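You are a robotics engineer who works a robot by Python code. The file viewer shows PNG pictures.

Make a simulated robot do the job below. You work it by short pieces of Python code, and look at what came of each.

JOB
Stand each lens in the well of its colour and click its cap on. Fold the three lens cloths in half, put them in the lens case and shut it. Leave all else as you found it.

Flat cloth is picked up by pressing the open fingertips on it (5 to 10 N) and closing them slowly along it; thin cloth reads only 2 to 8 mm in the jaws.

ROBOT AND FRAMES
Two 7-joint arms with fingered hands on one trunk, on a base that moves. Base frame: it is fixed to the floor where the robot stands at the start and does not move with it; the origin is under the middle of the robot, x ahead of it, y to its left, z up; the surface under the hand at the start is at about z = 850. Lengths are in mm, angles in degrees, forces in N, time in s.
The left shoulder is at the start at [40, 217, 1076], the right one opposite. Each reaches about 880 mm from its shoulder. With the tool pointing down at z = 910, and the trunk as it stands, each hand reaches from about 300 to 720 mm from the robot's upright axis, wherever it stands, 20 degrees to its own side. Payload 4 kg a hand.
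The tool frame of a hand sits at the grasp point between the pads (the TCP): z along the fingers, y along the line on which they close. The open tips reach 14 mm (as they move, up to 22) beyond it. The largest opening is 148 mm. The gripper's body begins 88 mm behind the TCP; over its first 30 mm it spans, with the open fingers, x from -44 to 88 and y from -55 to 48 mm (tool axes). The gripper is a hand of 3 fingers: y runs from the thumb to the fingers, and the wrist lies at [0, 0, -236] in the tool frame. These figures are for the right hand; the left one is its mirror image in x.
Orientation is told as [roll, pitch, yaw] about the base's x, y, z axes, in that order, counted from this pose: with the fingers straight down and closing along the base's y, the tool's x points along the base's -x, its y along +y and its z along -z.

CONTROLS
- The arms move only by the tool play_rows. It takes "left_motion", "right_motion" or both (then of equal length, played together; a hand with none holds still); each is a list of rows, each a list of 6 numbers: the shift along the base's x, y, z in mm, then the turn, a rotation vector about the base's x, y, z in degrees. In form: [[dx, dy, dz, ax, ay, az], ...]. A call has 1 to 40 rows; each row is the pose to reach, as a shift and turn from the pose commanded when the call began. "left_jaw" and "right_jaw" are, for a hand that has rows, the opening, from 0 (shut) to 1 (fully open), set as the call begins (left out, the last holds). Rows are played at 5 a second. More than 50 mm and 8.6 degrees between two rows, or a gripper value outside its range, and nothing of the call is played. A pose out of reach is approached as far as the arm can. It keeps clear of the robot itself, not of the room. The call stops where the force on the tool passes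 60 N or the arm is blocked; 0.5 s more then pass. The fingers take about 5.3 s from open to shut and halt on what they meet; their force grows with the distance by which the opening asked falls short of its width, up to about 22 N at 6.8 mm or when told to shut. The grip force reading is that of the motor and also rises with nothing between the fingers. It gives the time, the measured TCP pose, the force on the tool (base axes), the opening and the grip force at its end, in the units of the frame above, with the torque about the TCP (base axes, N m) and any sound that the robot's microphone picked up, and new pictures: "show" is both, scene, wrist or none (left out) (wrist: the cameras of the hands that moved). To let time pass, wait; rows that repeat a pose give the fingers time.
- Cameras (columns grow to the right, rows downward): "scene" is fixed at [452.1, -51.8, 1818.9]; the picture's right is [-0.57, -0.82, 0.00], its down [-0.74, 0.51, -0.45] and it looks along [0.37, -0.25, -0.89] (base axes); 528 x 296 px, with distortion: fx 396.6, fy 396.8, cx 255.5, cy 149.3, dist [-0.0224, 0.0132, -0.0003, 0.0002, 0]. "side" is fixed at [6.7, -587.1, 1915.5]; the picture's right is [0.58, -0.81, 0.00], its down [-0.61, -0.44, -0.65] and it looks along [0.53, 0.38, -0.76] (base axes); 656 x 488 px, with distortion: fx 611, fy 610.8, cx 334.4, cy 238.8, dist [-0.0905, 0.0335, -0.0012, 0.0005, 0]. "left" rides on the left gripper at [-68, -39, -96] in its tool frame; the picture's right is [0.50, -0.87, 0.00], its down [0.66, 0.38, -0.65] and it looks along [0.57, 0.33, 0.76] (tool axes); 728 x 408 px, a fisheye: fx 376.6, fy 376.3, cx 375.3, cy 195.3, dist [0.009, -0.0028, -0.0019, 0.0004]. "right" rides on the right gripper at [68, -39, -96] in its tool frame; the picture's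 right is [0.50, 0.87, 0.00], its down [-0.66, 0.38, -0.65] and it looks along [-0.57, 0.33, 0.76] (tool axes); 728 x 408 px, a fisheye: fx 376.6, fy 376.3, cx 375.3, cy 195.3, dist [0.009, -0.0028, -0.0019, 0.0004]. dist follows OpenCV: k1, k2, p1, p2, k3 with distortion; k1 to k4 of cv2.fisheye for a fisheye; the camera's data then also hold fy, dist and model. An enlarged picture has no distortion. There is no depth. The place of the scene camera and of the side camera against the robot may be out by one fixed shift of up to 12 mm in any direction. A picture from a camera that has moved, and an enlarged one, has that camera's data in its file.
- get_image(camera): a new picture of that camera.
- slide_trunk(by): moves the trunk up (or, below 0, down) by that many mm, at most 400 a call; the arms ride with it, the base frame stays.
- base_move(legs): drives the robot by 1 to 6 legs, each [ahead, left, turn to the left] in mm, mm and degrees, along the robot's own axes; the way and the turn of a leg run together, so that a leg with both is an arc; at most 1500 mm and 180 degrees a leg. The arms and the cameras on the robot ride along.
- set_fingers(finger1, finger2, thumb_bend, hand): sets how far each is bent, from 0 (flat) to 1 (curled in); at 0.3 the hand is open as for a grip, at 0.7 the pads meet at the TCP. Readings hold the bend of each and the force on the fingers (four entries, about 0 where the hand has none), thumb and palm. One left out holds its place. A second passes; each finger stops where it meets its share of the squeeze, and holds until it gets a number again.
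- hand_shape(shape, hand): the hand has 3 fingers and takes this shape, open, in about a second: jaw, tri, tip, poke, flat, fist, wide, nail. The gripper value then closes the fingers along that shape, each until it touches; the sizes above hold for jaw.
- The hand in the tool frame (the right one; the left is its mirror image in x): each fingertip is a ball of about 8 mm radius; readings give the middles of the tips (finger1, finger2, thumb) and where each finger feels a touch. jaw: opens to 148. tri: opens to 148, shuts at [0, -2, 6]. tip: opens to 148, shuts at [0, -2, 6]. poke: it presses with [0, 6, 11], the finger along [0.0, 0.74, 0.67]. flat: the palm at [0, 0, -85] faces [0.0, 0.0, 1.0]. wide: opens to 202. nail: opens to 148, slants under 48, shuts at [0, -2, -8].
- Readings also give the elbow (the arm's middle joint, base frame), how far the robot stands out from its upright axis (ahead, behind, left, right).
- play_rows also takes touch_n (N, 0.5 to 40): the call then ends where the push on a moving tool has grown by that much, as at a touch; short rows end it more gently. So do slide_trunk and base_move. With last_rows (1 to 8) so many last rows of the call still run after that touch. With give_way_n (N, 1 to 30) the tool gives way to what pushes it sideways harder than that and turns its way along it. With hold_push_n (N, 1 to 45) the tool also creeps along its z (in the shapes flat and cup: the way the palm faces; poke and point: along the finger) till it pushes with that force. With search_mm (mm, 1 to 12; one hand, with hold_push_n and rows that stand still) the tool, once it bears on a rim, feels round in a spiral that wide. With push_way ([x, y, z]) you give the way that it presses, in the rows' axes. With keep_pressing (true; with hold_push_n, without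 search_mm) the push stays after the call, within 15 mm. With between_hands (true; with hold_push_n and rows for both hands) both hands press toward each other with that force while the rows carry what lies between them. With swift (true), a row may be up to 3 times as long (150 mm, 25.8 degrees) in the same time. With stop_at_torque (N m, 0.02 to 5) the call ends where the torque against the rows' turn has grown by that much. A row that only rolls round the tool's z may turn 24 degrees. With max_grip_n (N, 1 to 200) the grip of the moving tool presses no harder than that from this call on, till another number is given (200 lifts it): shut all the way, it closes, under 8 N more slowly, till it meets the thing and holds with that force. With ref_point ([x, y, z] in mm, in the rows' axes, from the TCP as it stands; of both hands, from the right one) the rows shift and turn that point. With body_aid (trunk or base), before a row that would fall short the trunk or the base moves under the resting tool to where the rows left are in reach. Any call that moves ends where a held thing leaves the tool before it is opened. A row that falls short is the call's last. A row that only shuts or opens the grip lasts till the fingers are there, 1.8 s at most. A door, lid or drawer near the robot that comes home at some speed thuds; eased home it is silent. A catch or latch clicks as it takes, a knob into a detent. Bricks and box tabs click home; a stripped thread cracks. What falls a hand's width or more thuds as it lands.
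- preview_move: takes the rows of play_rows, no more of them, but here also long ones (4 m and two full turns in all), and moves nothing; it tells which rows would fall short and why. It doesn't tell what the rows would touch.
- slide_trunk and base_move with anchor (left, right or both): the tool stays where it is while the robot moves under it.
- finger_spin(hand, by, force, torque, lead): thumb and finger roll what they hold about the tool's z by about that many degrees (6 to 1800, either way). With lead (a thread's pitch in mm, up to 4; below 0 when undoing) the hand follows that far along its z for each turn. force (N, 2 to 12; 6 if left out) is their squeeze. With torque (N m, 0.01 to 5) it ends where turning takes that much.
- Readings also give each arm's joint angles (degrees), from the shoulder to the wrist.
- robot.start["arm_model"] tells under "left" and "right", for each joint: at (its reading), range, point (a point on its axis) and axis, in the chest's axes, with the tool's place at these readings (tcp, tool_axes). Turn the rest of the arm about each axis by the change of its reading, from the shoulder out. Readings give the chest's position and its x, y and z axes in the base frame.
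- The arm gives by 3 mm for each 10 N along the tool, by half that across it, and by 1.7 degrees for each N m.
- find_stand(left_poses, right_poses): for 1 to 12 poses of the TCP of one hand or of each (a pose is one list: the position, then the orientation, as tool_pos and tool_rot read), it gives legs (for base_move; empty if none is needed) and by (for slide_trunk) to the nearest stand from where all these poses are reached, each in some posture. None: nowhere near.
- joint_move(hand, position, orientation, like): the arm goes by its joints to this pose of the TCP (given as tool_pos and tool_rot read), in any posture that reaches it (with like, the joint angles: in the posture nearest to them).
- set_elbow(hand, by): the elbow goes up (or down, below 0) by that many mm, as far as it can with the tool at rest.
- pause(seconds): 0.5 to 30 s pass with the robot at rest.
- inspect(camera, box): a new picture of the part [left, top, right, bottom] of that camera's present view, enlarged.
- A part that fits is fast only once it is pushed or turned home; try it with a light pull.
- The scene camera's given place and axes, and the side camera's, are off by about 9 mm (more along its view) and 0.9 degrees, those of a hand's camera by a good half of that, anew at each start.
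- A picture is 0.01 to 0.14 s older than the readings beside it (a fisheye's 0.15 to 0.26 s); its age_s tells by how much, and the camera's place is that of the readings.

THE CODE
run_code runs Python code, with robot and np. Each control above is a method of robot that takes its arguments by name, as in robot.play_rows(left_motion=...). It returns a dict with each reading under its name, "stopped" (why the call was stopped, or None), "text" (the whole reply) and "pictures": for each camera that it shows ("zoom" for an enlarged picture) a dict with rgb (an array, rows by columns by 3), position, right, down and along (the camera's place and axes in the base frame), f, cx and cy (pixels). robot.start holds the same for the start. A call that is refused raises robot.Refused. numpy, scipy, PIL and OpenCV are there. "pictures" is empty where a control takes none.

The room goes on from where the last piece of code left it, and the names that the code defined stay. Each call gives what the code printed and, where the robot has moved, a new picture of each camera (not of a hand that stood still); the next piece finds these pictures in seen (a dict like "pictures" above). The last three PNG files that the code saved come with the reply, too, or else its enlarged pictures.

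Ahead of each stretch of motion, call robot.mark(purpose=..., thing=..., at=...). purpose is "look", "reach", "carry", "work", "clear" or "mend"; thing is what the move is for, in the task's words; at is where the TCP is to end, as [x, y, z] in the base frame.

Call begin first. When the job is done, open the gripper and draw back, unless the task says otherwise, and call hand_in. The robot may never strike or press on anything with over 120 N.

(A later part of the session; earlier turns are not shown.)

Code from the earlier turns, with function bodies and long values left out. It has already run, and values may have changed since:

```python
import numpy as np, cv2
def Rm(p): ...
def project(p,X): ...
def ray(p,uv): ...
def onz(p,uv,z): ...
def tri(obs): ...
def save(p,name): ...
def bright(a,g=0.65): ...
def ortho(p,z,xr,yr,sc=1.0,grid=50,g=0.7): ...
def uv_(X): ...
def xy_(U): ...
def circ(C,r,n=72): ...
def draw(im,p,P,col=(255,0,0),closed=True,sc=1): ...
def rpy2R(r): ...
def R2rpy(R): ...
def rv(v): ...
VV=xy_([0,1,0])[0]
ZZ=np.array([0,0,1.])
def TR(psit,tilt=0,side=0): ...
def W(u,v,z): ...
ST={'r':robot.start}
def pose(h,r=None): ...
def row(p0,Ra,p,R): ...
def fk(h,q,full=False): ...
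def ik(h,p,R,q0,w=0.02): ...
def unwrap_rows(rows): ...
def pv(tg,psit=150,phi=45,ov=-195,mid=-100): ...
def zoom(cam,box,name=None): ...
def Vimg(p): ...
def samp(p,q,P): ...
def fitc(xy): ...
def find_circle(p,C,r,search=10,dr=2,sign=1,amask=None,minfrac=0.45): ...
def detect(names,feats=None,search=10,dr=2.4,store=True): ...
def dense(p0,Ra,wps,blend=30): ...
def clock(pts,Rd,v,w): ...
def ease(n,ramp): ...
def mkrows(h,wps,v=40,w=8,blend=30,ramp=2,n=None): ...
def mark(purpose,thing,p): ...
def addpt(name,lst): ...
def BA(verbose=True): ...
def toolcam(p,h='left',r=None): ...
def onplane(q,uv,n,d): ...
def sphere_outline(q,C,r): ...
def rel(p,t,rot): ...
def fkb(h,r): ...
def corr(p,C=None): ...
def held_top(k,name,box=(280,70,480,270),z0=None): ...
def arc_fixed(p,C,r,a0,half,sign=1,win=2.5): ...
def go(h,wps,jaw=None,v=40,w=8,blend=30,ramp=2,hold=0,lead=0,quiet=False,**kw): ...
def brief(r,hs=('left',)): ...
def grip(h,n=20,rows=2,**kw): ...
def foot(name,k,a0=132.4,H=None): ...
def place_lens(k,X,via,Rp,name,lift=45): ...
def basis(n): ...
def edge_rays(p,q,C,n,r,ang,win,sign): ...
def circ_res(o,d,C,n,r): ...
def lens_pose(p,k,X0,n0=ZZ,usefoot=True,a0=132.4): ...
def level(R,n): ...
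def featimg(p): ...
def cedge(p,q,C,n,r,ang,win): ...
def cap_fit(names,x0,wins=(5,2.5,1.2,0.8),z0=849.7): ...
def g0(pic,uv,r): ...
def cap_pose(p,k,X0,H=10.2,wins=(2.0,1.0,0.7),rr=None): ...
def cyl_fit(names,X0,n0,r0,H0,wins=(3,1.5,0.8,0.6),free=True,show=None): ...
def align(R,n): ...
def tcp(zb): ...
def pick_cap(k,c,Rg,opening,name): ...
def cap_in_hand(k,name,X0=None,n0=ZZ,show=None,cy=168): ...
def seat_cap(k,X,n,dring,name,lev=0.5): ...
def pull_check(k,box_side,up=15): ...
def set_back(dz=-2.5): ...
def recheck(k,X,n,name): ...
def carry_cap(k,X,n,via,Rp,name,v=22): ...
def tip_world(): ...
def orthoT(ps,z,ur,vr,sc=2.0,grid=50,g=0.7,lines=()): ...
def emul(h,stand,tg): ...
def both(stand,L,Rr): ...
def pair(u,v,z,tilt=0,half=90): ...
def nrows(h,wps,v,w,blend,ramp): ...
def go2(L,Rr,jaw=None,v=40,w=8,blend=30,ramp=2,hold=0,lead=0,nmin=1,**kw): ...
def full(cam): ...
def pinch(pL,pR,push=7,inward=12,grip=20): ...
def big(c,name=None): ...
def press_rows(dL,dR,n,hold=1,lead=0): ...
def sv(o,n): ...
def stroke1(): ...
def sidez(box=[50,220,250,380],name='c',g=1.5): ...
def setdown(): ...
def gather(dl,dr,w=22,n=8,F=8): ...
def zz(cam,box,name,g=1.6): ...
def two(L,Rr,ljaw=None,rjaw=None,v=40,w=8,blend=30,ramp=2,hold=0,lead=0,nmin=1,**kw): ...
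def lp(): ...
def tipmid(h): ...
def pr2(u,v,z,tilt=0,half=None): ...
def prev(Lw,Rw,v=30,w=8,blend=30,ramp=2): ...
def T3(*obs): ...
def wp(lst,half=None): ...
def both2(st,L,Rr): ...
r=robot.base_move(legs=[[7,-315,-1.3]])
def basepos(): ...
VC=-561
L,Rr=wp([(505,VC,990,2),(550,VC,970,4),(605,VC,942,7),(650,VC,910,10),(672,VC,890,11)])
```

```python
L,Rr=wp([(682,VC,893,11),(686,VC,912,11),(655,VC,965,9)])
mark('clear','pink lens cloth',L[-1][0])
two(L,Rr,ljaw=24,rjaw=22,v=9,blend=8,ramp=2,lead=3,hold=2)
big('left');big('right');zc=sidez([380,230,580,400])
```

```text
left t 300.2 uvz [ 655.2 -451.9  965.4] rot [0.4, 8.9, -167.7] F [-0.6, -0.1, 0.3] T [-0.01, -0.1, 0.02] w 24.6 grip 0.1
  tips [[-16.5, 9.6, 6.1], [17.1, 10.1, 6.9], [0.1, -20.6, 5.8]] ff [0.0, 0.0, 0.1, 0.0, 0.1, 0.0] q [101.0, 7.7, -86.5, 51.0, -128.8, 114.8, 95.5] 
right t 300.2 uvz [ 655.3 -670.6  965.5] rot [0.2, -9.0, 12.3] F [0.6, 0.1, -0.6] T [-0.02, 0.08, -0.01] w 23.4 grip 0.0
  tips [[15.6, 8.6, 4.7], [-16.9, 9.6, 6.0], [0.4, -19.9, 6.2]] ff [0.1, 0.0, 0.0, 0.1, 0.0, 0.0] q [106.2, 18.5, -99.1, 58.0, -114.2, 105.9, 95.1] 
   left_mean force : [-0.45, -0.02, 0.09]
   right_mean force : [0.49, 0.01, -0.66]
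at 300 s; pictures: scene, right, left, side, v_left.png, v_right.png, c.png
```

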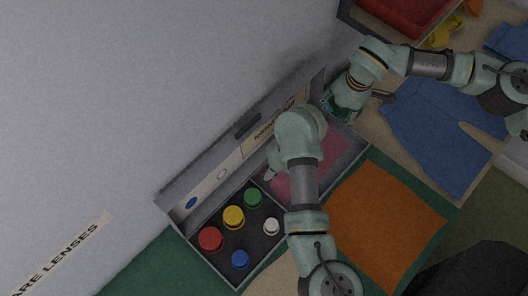

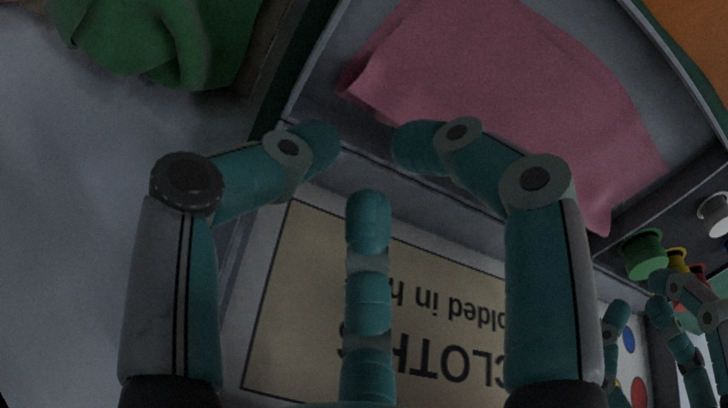

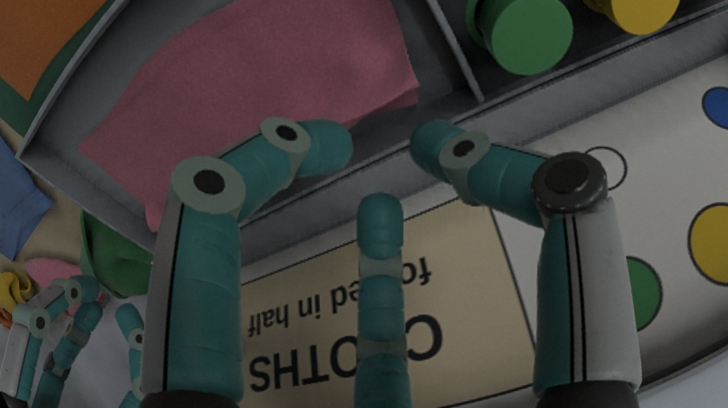

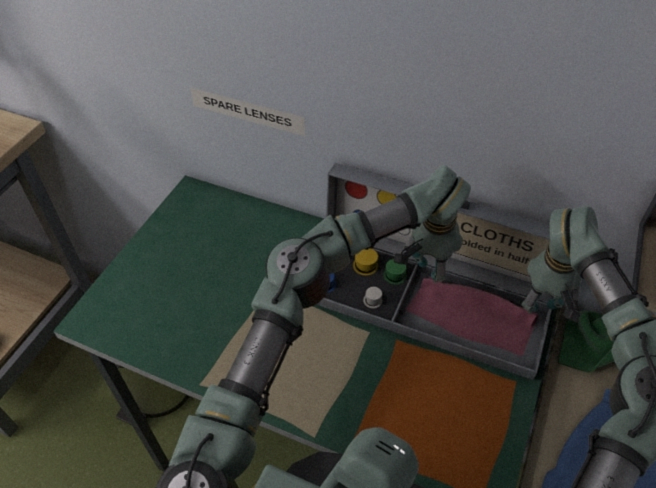

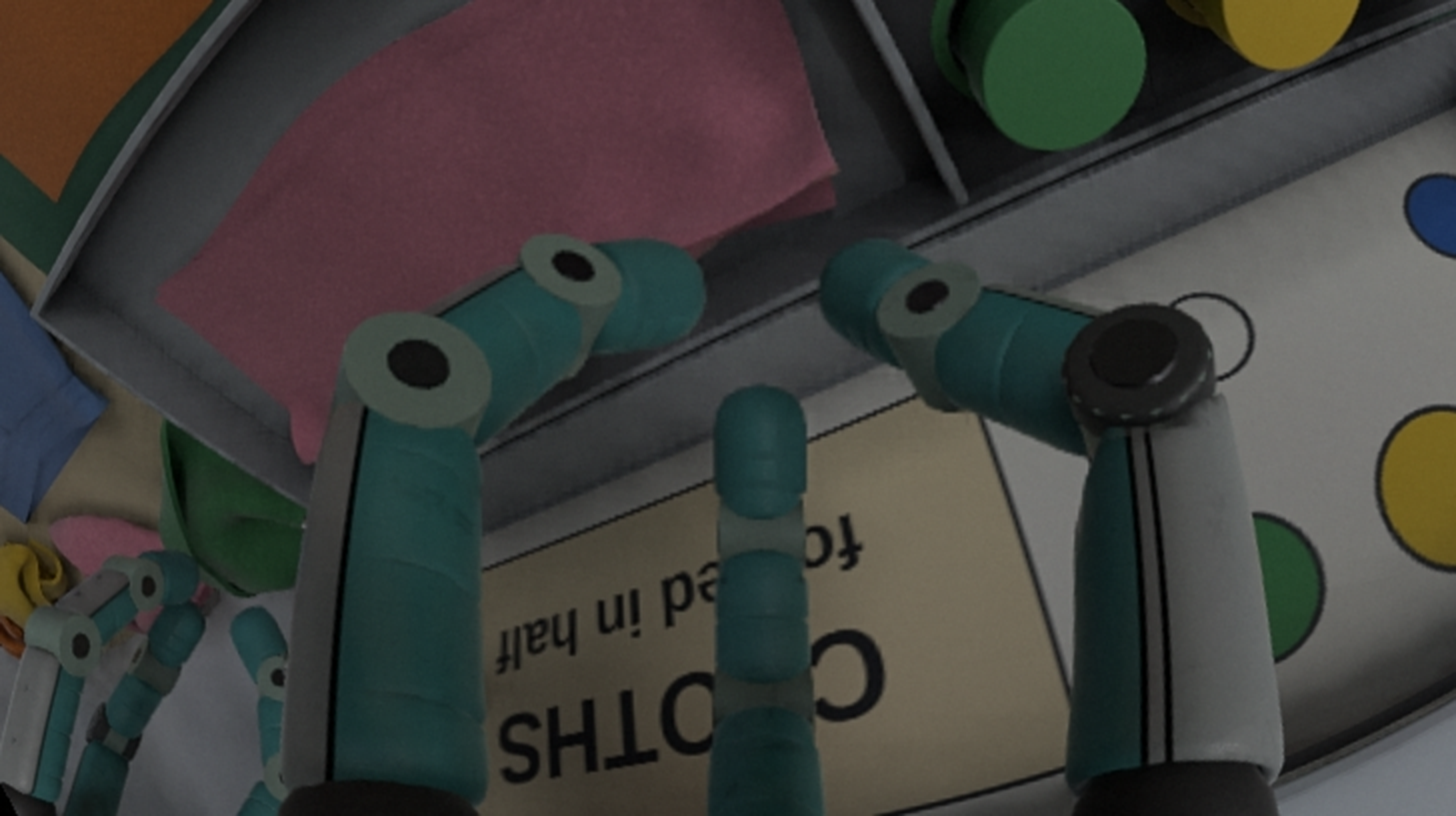

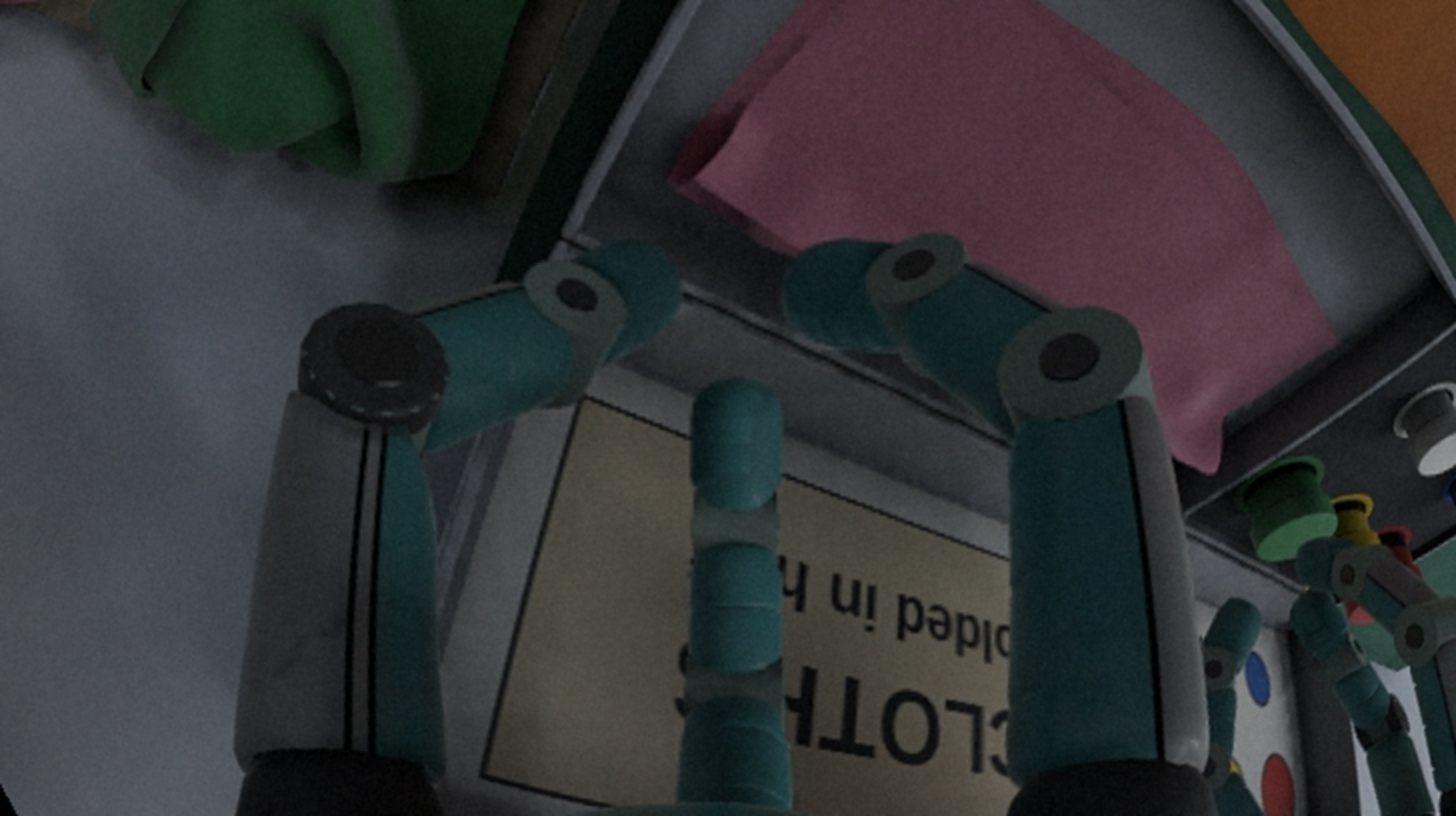

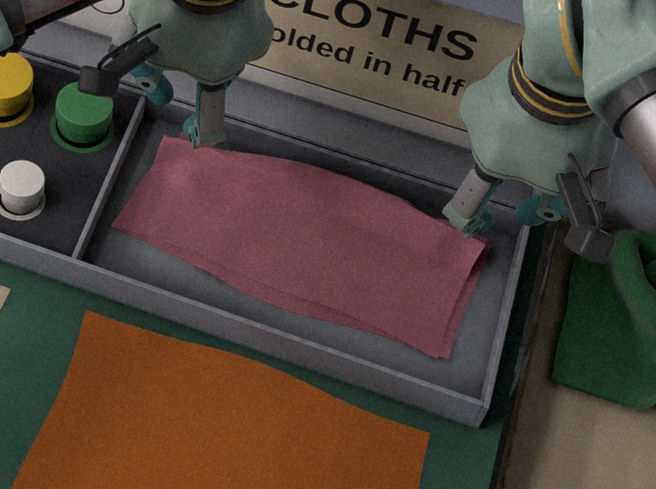

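```python
pl=corr(full('left'));pr=corr(full('right'))
def TT(nm,*obs):
    o=tri(list(obs));print(nm,uv_(o[0])[0].round(1),o[1]);return uv_(o[0])[0]
TT('FL',(zc,(111,227)),(pr,(669,171)))
TT('FR',(zc,(446,358)),(pl,(79,148)))
TT('crestL',(zc,(162,136)),(pl,(418,86)),(pr,(608,235)))
TT('crestR',(zc,(485,243)),(pl,(153,231)),(pr,(346,89)))
zs=zoom('side',[390,250,560,380])
sv(orthoT([zs],860,(530,730),(-720,-390),2.5,50),'a')
zz('left',[300,20,470,150],'b',2.2);zz('right',[300,0,450,140],'c',2.2)
```

```text
FL [ 603.5 -420.7  855.2] [1.3, 1.3]
FR [ 591.2 -674.8  853.4] [0.6, 0.6]
crestL [ 677.6 -434.2  883.5] [0.8, 1.6, 1.1]
crestR [ 683.1 -678.6  875. ] [0.6, 1.0, 0.7]
at 300 s; pictures: a.png, b.png, c.png
```

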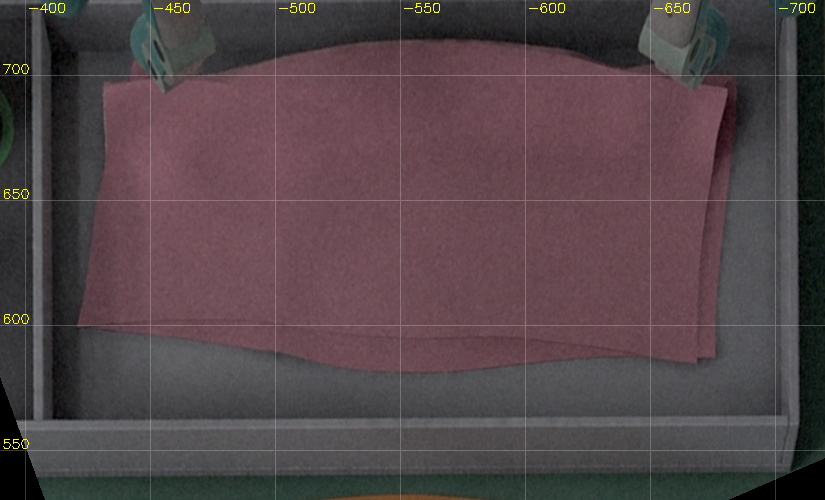

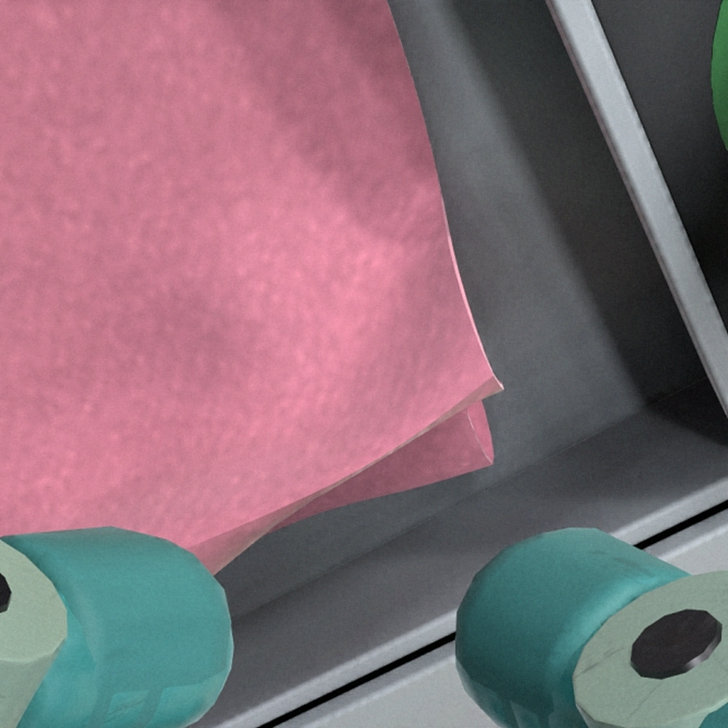

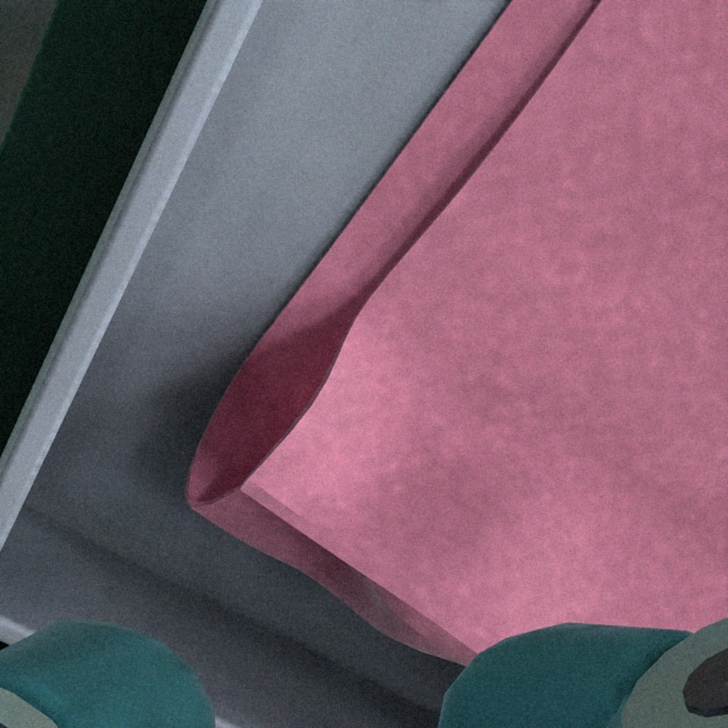

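```python
SL0=TR(180,0,4);SR0=TR(0,0,-4)
L=[(W(560,-380,968),TR(180,5,1)),(W(420,-130,950),SL0),(W(406,-114,905),SL0)]
Rr=[(W(560,-610,968),TR(0,5,-1)),(W(413,-390,950),SR0),(W(399,-376,905),SR0)]
prev(L,Rr,v=40,blend=40)
mark('reach','beige lens cloth',L[-1][0])
two(L,Rr,ljaw=68,rjaw=68,v=40,blend=40,ramp=3,hold=3)
sv(orthoT([full('left')],852,(250,560),(-400,-80),2.5,50),'a');sv(orthoT([full('right')],852,(250,560),(-400,-80),2.5,50),'b');sv(orthoT([zoom('side',[180,270,400,450])],852,(250,560),(-400,-80),2.5,50),'c')
```

```text
14 every row is in reach
left fingertips at the last pose, as now bent (base frame): [[407.0, -37.0, 898.0], [440.0, -30.0, 898.0], [417.0, -4.0, 900.0]]
right fingertips at the last pose, as now bent (base frame): [[453.0, -277.0, 899.0], [485.0, -269.0, 898.0], [474.0, -301.0, 900.0]]
left t 304.7 uvz [ 406.1 -114.4  904.4] rot [-4.1, 0.1, -167.6] F [0.1, 0.3, 0.1] T [-0.08, 0.02, 0.04] w 67.6 grip 0.1
  tips [[-37.1, 20.5, 5.9], [36.8, 21.3, 6.0], [0.7, -42.1, 5.2]] ff [0.0, 0.0, 0.0, 0.0, 0.0, 0.0] q [101.2, 71.1, -91.3, 114.7, -129.2, 123.8, 90.7] 
right t 304.7 uvz [ 398.7 -376.   904.3] rot [-4.1, 0.0, 12.4] F [0.2, -0.1, -0.2] T [0.01, 0.01, 0.01] w 68.0 grip 0.1
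  tips [[36.5, 21.1, 5.3], [-36.1, 20.7, 6.5], [-0.7, -41.7, 5.2]] ff [0.1, 0.0, 0.0, 0.0, 0.0, 0.0] q [101.4, -9.9, -91.4, 84.7, -115.1, 112.0, 147.4] 
   left_mean force : [0.27, -0.18, -0.04]
   right_mean force : [0.29, -0.15, -0.03]
at 305 s; pictures: scene, right, left, side, a.png, b.png, c.png
```

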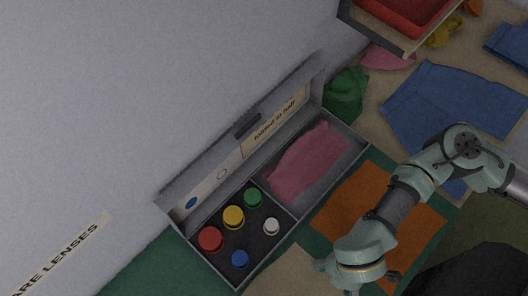

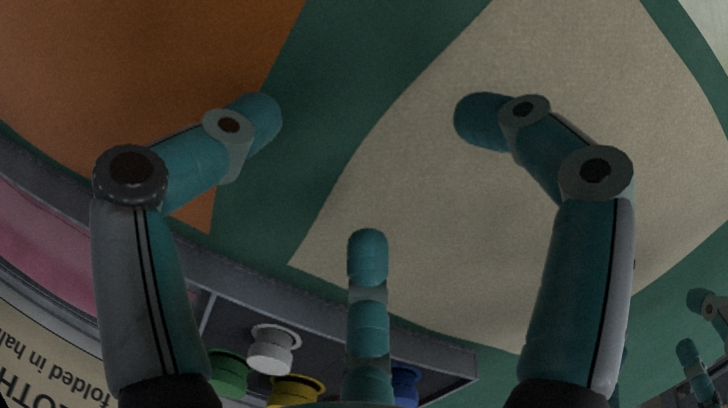

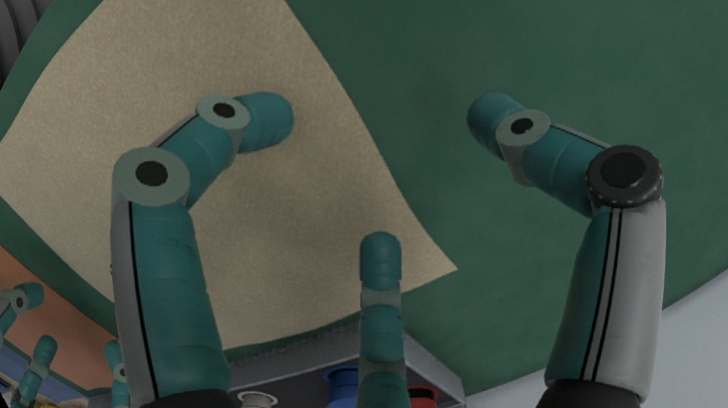

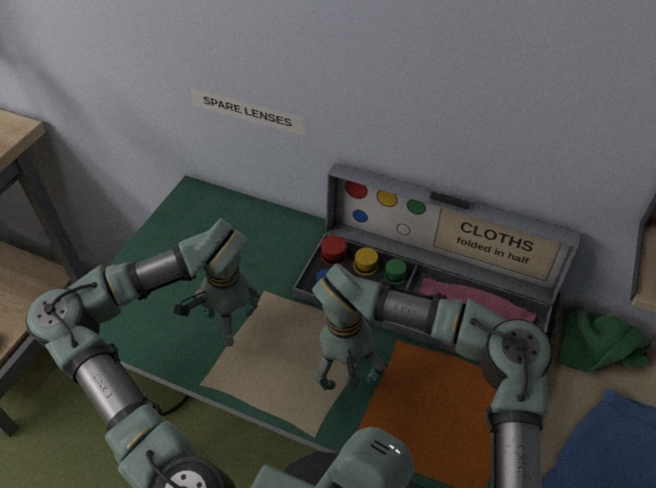

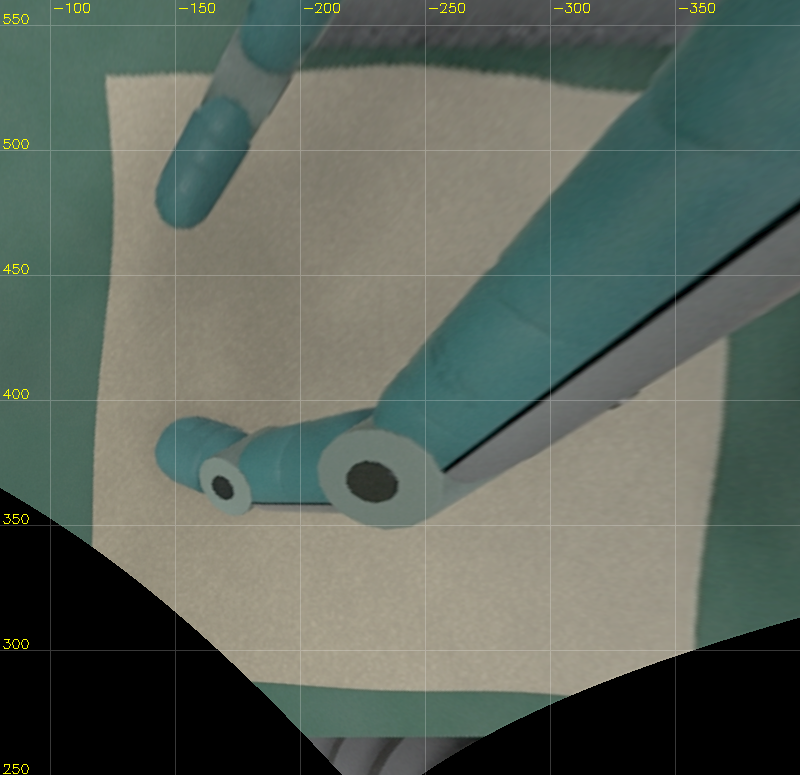

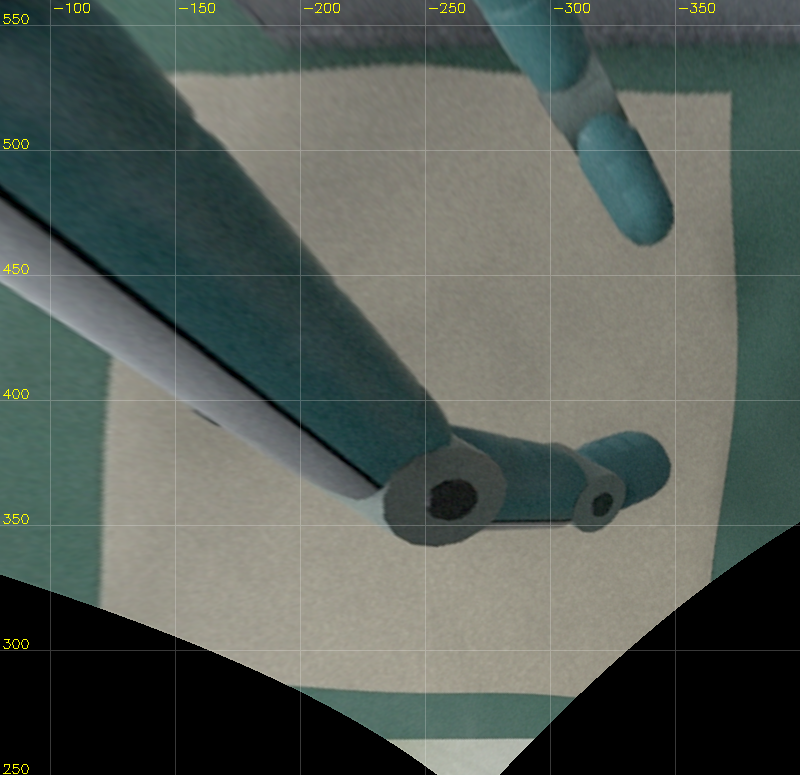

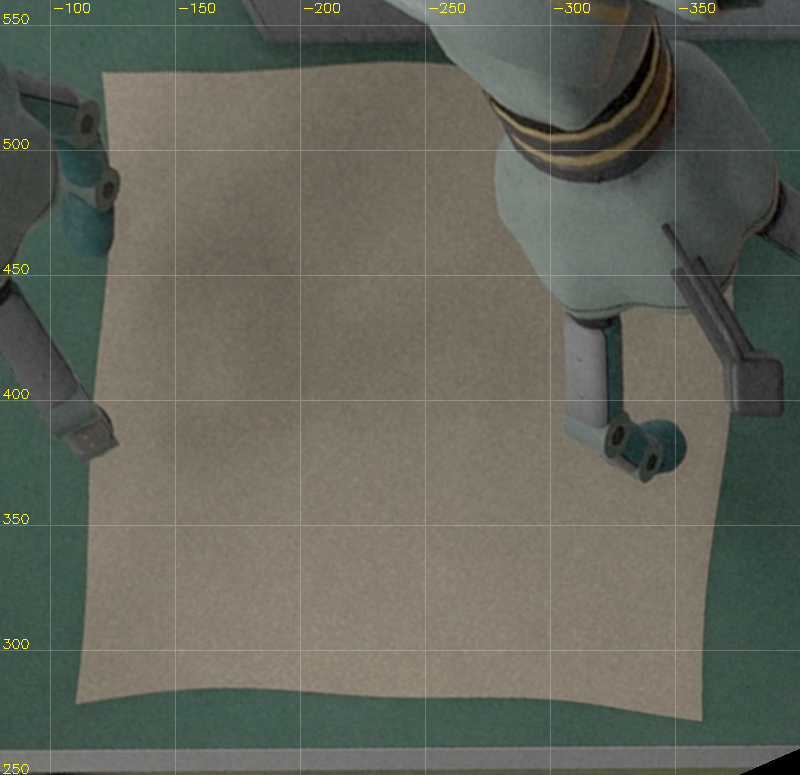

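```python
def press_gather(name,tl,tr,psi,F=9.5,w=24,d=14,n=8):
    Rl=TR(180+psi,0,4);Rq=TR(psi,0,-4)
    mark('reach',name,tl)
    two([(tl+ZZ*12,Rl,6),(tl,Rl)],[(tr+ZZ*12,Rq,6),(tr,Rq)],v=12,blend=6)
    r=robot.play_rows(left_motion=[[0]*6]*5,right_motion=[[0]*6]*5,hold_push_n=F);ST['r']=r;brief(r,('left','right'))
    mark('work',name,tl-VV*d)
    gather(d,d,w=w,n=n,F=F)
press_gather('beige lens cloth',W(406.6,-117,867),W(398,-376,867),-3)
big('left');big('right');zc=sidez([180,270,400,450])
```

```text
left t 306.4 uvz [ 406.6 -116.7  867.8] rot [-3.9, 0.0, -170.3] F [0.0, -0.4, 1.6] T [-0.02, -0.04, 0.03] w 67.6 grip 0.0
  tips [[-37.1, 20.5, 5.9], [35.7, 21.3, 5.2], [0.7, -42.1, 5.2]] ff [0.0, 0.1, 0.0, 0.0, 0.0, 0.1] q [95.4, 71.5, -91.3, 115.6, -129.2, 117.2, 92.2] 
right t 306.4 uvz [ 397.8 -376.2  867.6] rot [-4.0, -0.1, 9.6] F [0.3, -0.9, 1.0] T [0.15, 0.01, 0.03] w 68.0 grip 0.0
  tips [[36.5, 21.1, 5.3], [-36.1, 20.7, 6.5], [-0.7, -41.7, 5.2]] ff [0.0, 0.0, 0.0, 0.1, 0.0, 0.0] q [97.1, -9.8, -93.2, 85.8, -117.8, 109.5, 152.4] 
left t 307.8 uvz [ 406.7 -117.2  866.8] rot [-3.8, -0.1, -170.3] F [0.1, 0.0, 10.4] T [-0.2, 0.01, 0.06] w 68.5 grip 0.0
  tips [[-37.1, 20.5, 5.9], [36.5, 20.8, 4.9], [0.7, -42.1, 5.2]] ff [0.9, 0.0, 0.1, 0.0, 0.0, 0.1] q [95.1, 71.4, -91.2, 115.2, -129.1, 116.8, 92.2] [[-34.7, 25.1, 15.0], None, None]
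right t 307.8 uvz [ 397.3 -376.1  866.9] rot [-3.5, 0.0, 9.5] F [0.1, 0.5, 9.6] T [0.17, 0.21, 0.0] w 68.0 grip 0.1
  tips [[36.1, 20.6, 5.5], [-36.1, 20.7, 6.5], [-0.7, -41.7, 5.2]] ff [0.0, 0.0, 0.0, 0.1, 0.1, 0.0] q [96.8, -9.7, -93.1, 85.8, -117.8, 109.2, 152.5] 
   left_mean force : [0.31, -0.18, 7.52]
   right_mean force : [0.16, 0.23, 7.68]
left t 310.2 uvz [ 405.3 -130.3  864.7] rot [-4.1, -0.3, -170.3] F [-0.6, 1.0, 1.9] T [-0.08, -0.03, 0.02] w 26.6 grip 0.1
  tips [[-13.9, 8.8, 4.5], [16.0, 8.8, 4.4], [-0.1, -19.8, 5.0]] ff [0.0, 0.0, 0.1, 0.0, 0.0, 0.0] q [94.5, 70.0, -90.8, 116.9, -129.4, 117.3, 95.0] 
right t 310.2 uvz [ 397.6 -362.7  865. ] rot [-4.0, 0.0, 9.6] F [-1.3, -0.5, 5.0] T [-0.03, 0.08, 0.0] w 24.0 grip 0.1
  tips [[14.7, 8.8, 4.2], [-14.3, 8.0, 3.7], [-0.2, -20.0, 4.7]] ff [0.0, 0.1, 0.0, 0.0, 0.1, 0.0] q [96.8, -12.0, -93.5, 82.6, -117.6, 109.3, 151.6]
at 310 s; pictures: scene, right, left, side, v_left.png, v_right.png, c.png
```

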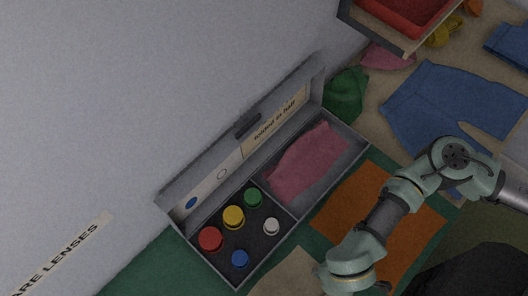

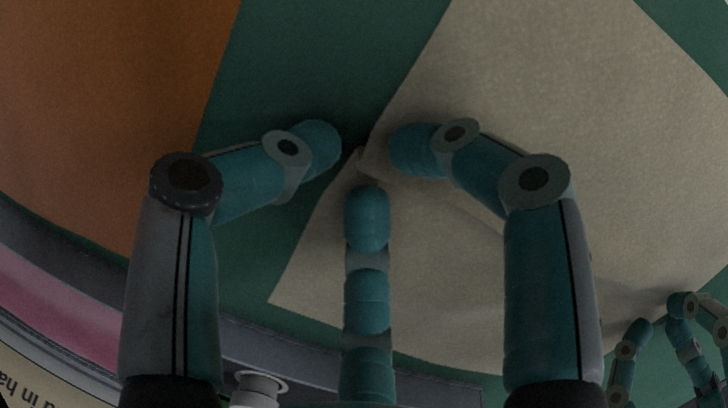

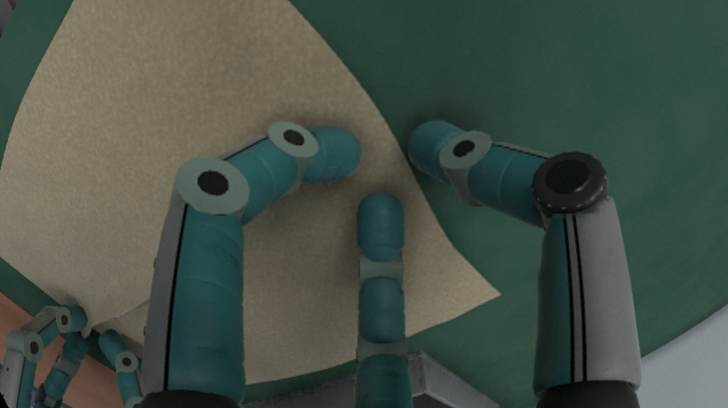

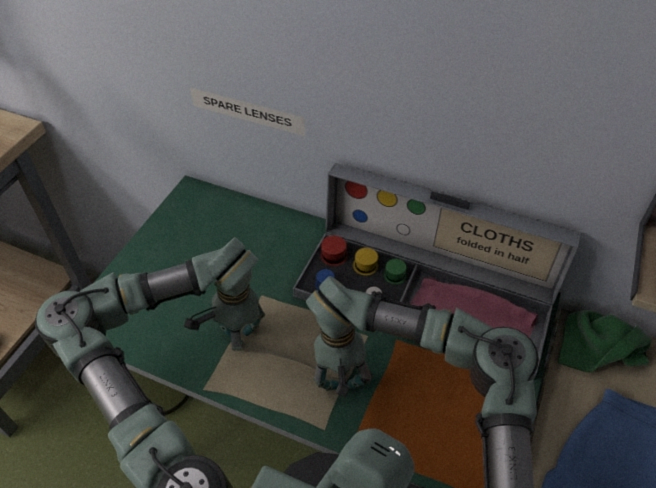

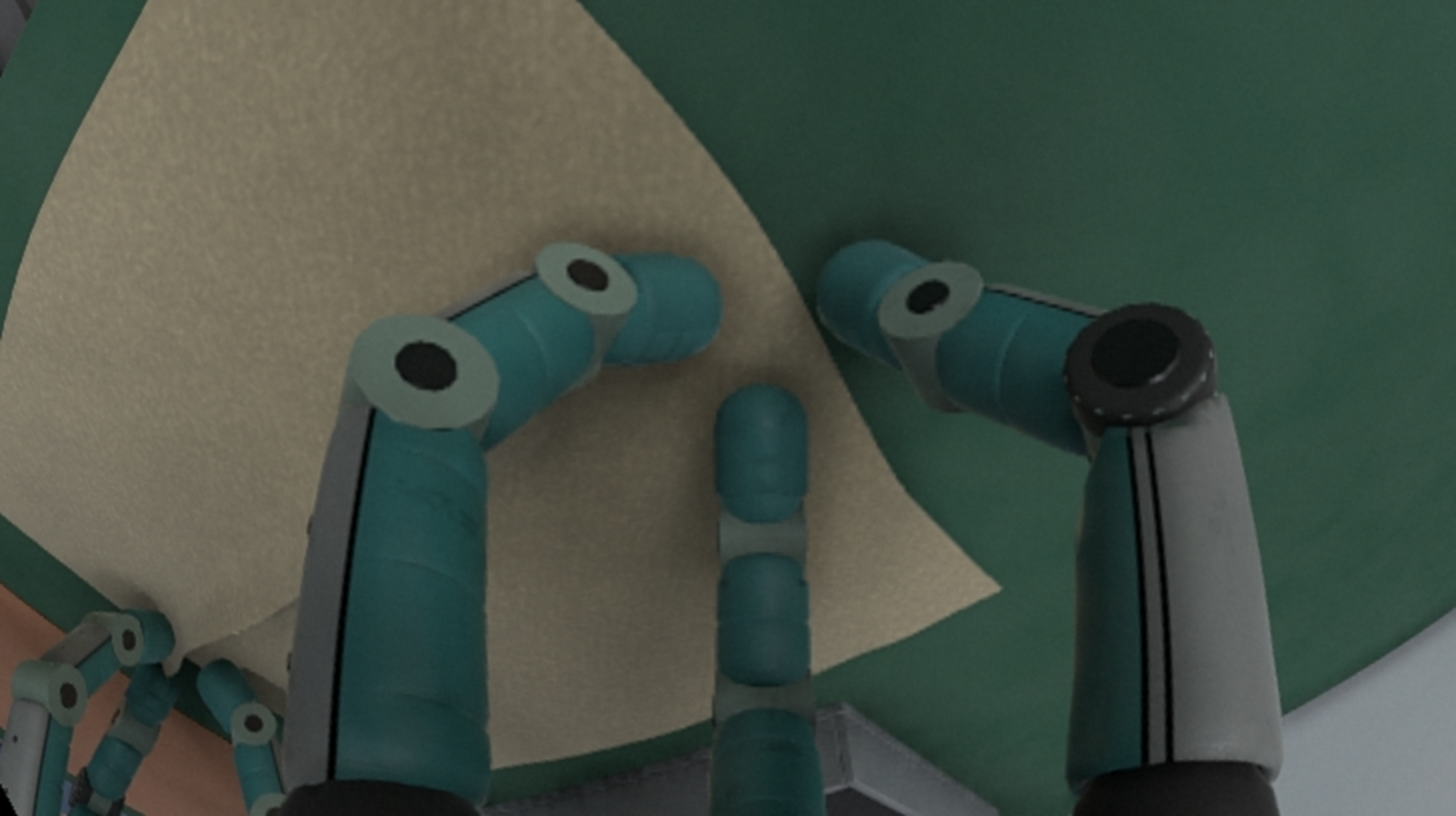

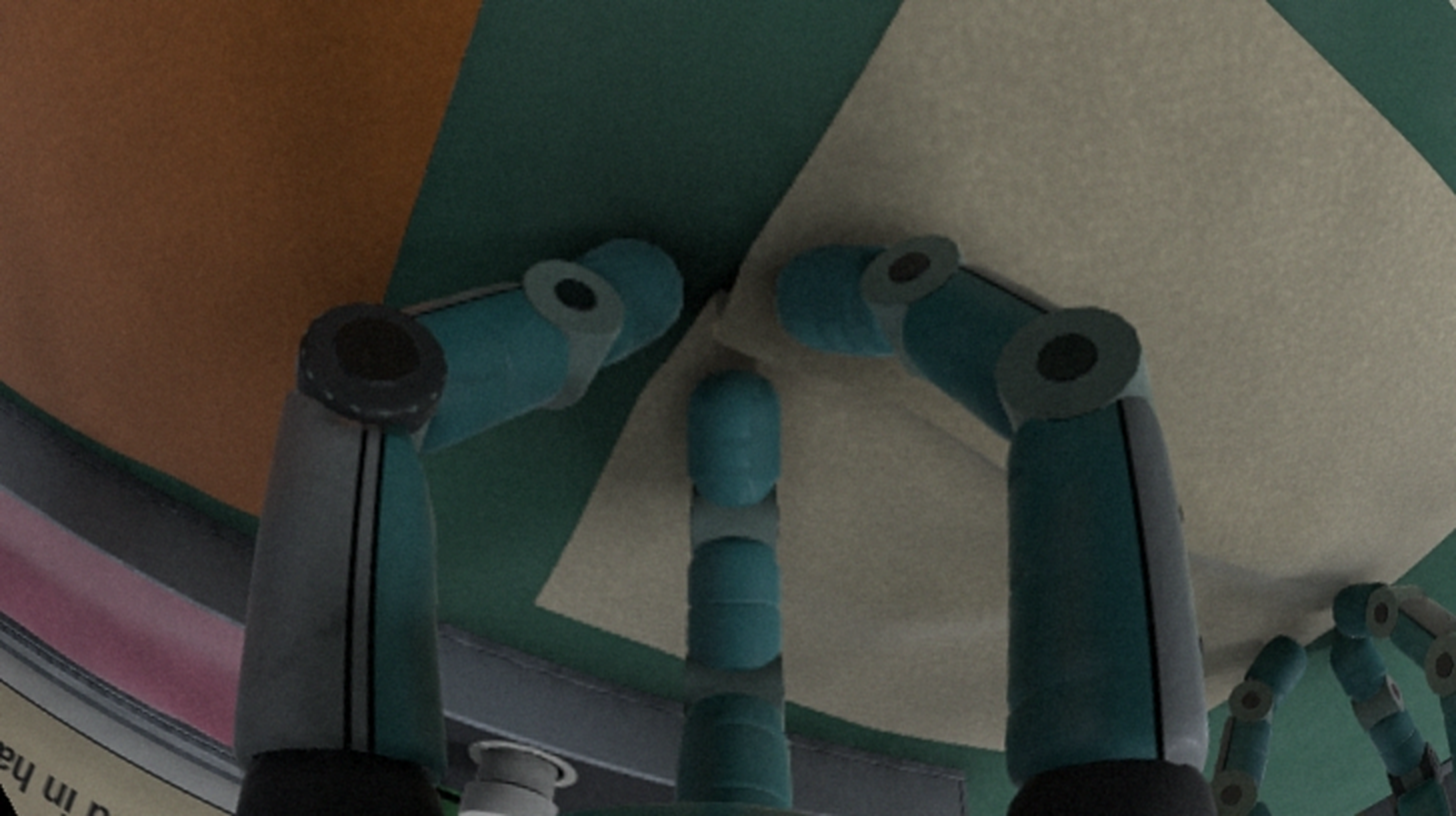

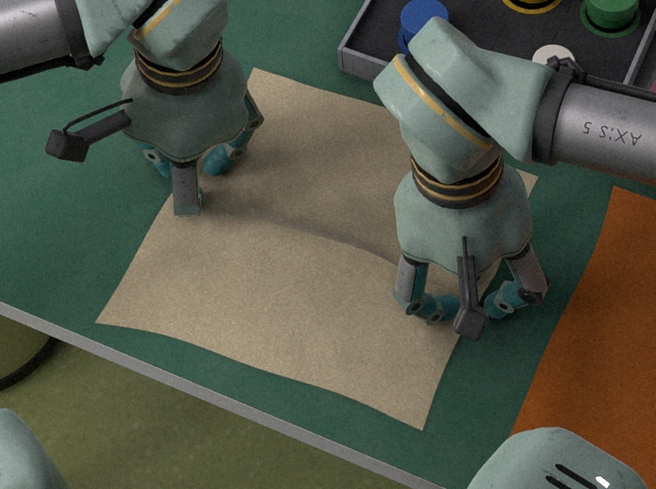

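```python
pl=corr(full('left'))
for nm,px in dict(FL=(95,322),BL=(253,68),FR=(424,430),BR=(538,177)).items(): print(nm,uv_(onz(zc,px,852))[0].round(1))
for nm,px in dict(BL=(500,295),e1=(455,245),e2=(410,160),e3=(375,108)).items(): print(nm,uv_(onz(pl,px,852))[0].round(1))
sv(orthoT([full('left')],852,(250,560),(-400,-80),2.5,50),'a');sv(orthoT([zoom('side',[180,270,400,450])],852,(250,560),(-400,-80),2.5,50),'c')
```

```text
FL [ 273.  -122.2  852. ]
BL [ 517.1 -121.5  852. ]
FR [ 293.3 -372.9  852. ]
BR [ 513.1 -371.3  852. ]
BL [ 515.1 -121.6  852. ]
e1 [ 461.  -125.6  852. ]
e2 [ 409.4 -119.9  852. ]
e3 [ 384.7 -119.1  852. ]
at 310 s; pictures: a.png, c.png
```

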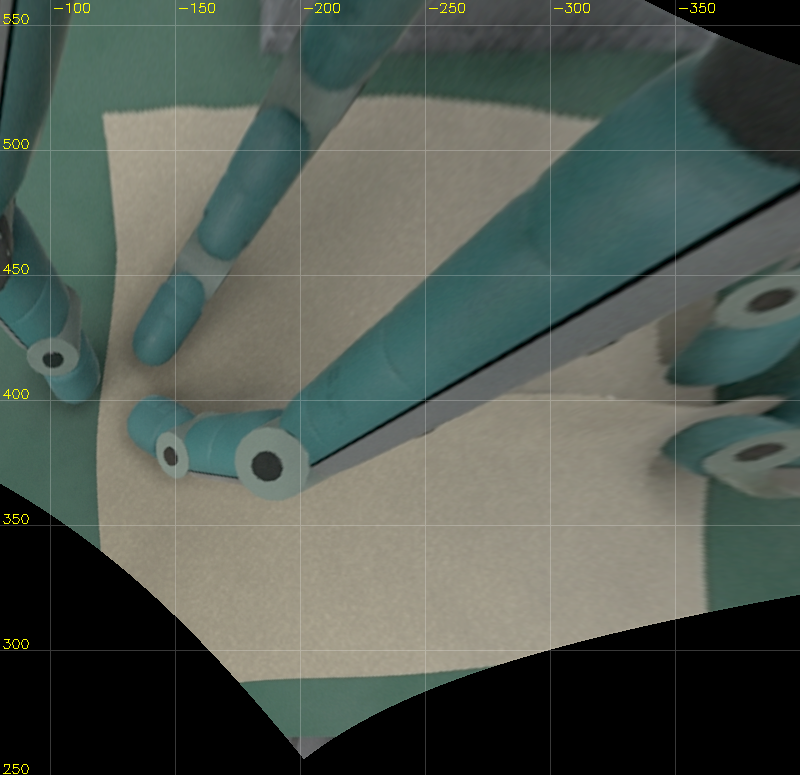

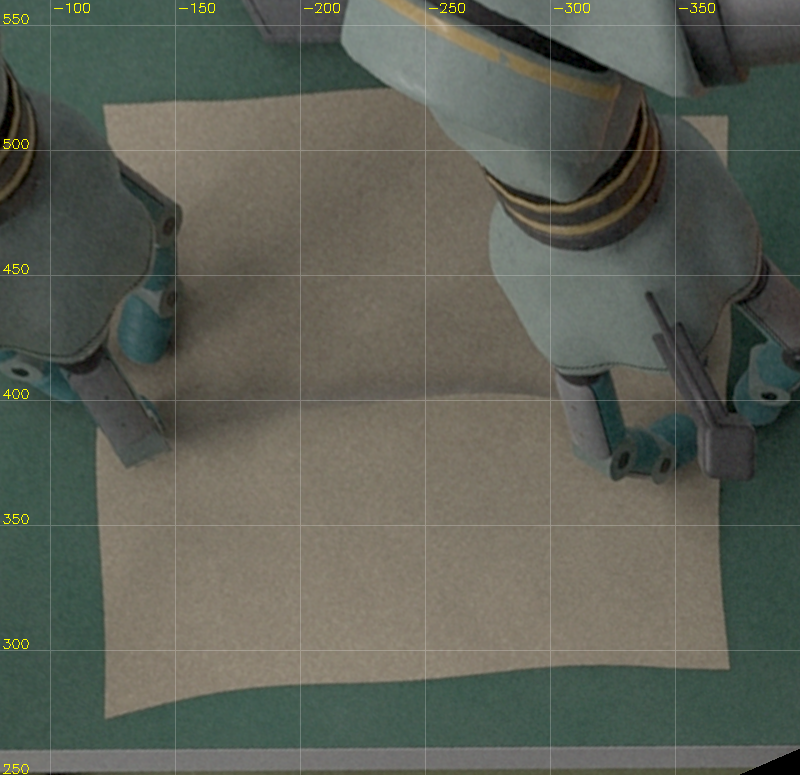

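```python
def regather(h,name,t,psi,op=68,F=9.5,w=24,d=13,n=8,sink=3.0):
    R=TR(180+psi,0,4) if h=='left' else TR(psi,0,-4)
    p=pose(h)[0]
    mark('mend',name,t)
    go(h,[(p+ZZ*12,R,4),(t+ZZ*12,R,4),(t+ZZ*3,R)],jaw=op,v=6,blend=4,quiet=True)
    r=robot.play_rows(**{h+'_motion':[[0]*6]*5},hold_push_n=F);ST['r']=r;brief(r,(h,))
    y=pose(h)[1][:,1].copy();y[2]=0;y/=np.linalg.norm(y)
    mark('work',name,pose(h)[0]+y*d)
    rows=[list((y*d-ZZ*sink)*min(1,(i+1)/n))+[0,0,0] for i in range(n+1)]
    r=robot.play_rows(**{h+'_motion':rows,h+'_jaw':w/148},hold_push_n=F);ST['r']=r;brief(r,(h,))
regather('left','beige lens cloth',W(395.5,-117,867),-2)
big('left');zz('right',[520,200,728,400],'b');zc=sidez([180,270,400,450])
```

```text
left t 314.1 uvz [ 396.1 -117.5  867.1] rot [-3.6, 0.1, -169.9] F [-0.6, -0.1, 10.0] T [-0.24, -0.18, -0.03] w 68.7 grip 0.0
  tips [[-36.9, 20.2, 6.0], [36.8, 20.9, 5.7], [0.0, -42.1, 5.6]] ff [0.1, 0.0, 0.1, 0.0, 0.0, 0.0] q [94.6, 72.8, -90.4, 117.5, -129.1, 117.1, 93.3] 
   left_mean force : [-0.31, -0.18, 7.31]
left t 316.5 uvz [ 398.4 -129.7  864.7] rot [-3.8, 0.7, -169.7] F [3.6, 0.2, 8.6] T [-0.08, -0.29, 0.05] w 30.8 grip 6.9
  tips [[-14.6, 8.2, 3.0], [27.9, 13.6, 4.9], [-0.3, -13.2, 3.2]] ff [0.0, 0.2, 0.1, 0.1, 0.0, 0.0] q [93.8, 71.6, -89.8, 119.0, -129.4, 116.6, 96.4]
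at 317 s; pictures: scene, left, side, v_left.png, b.png, c.png
```

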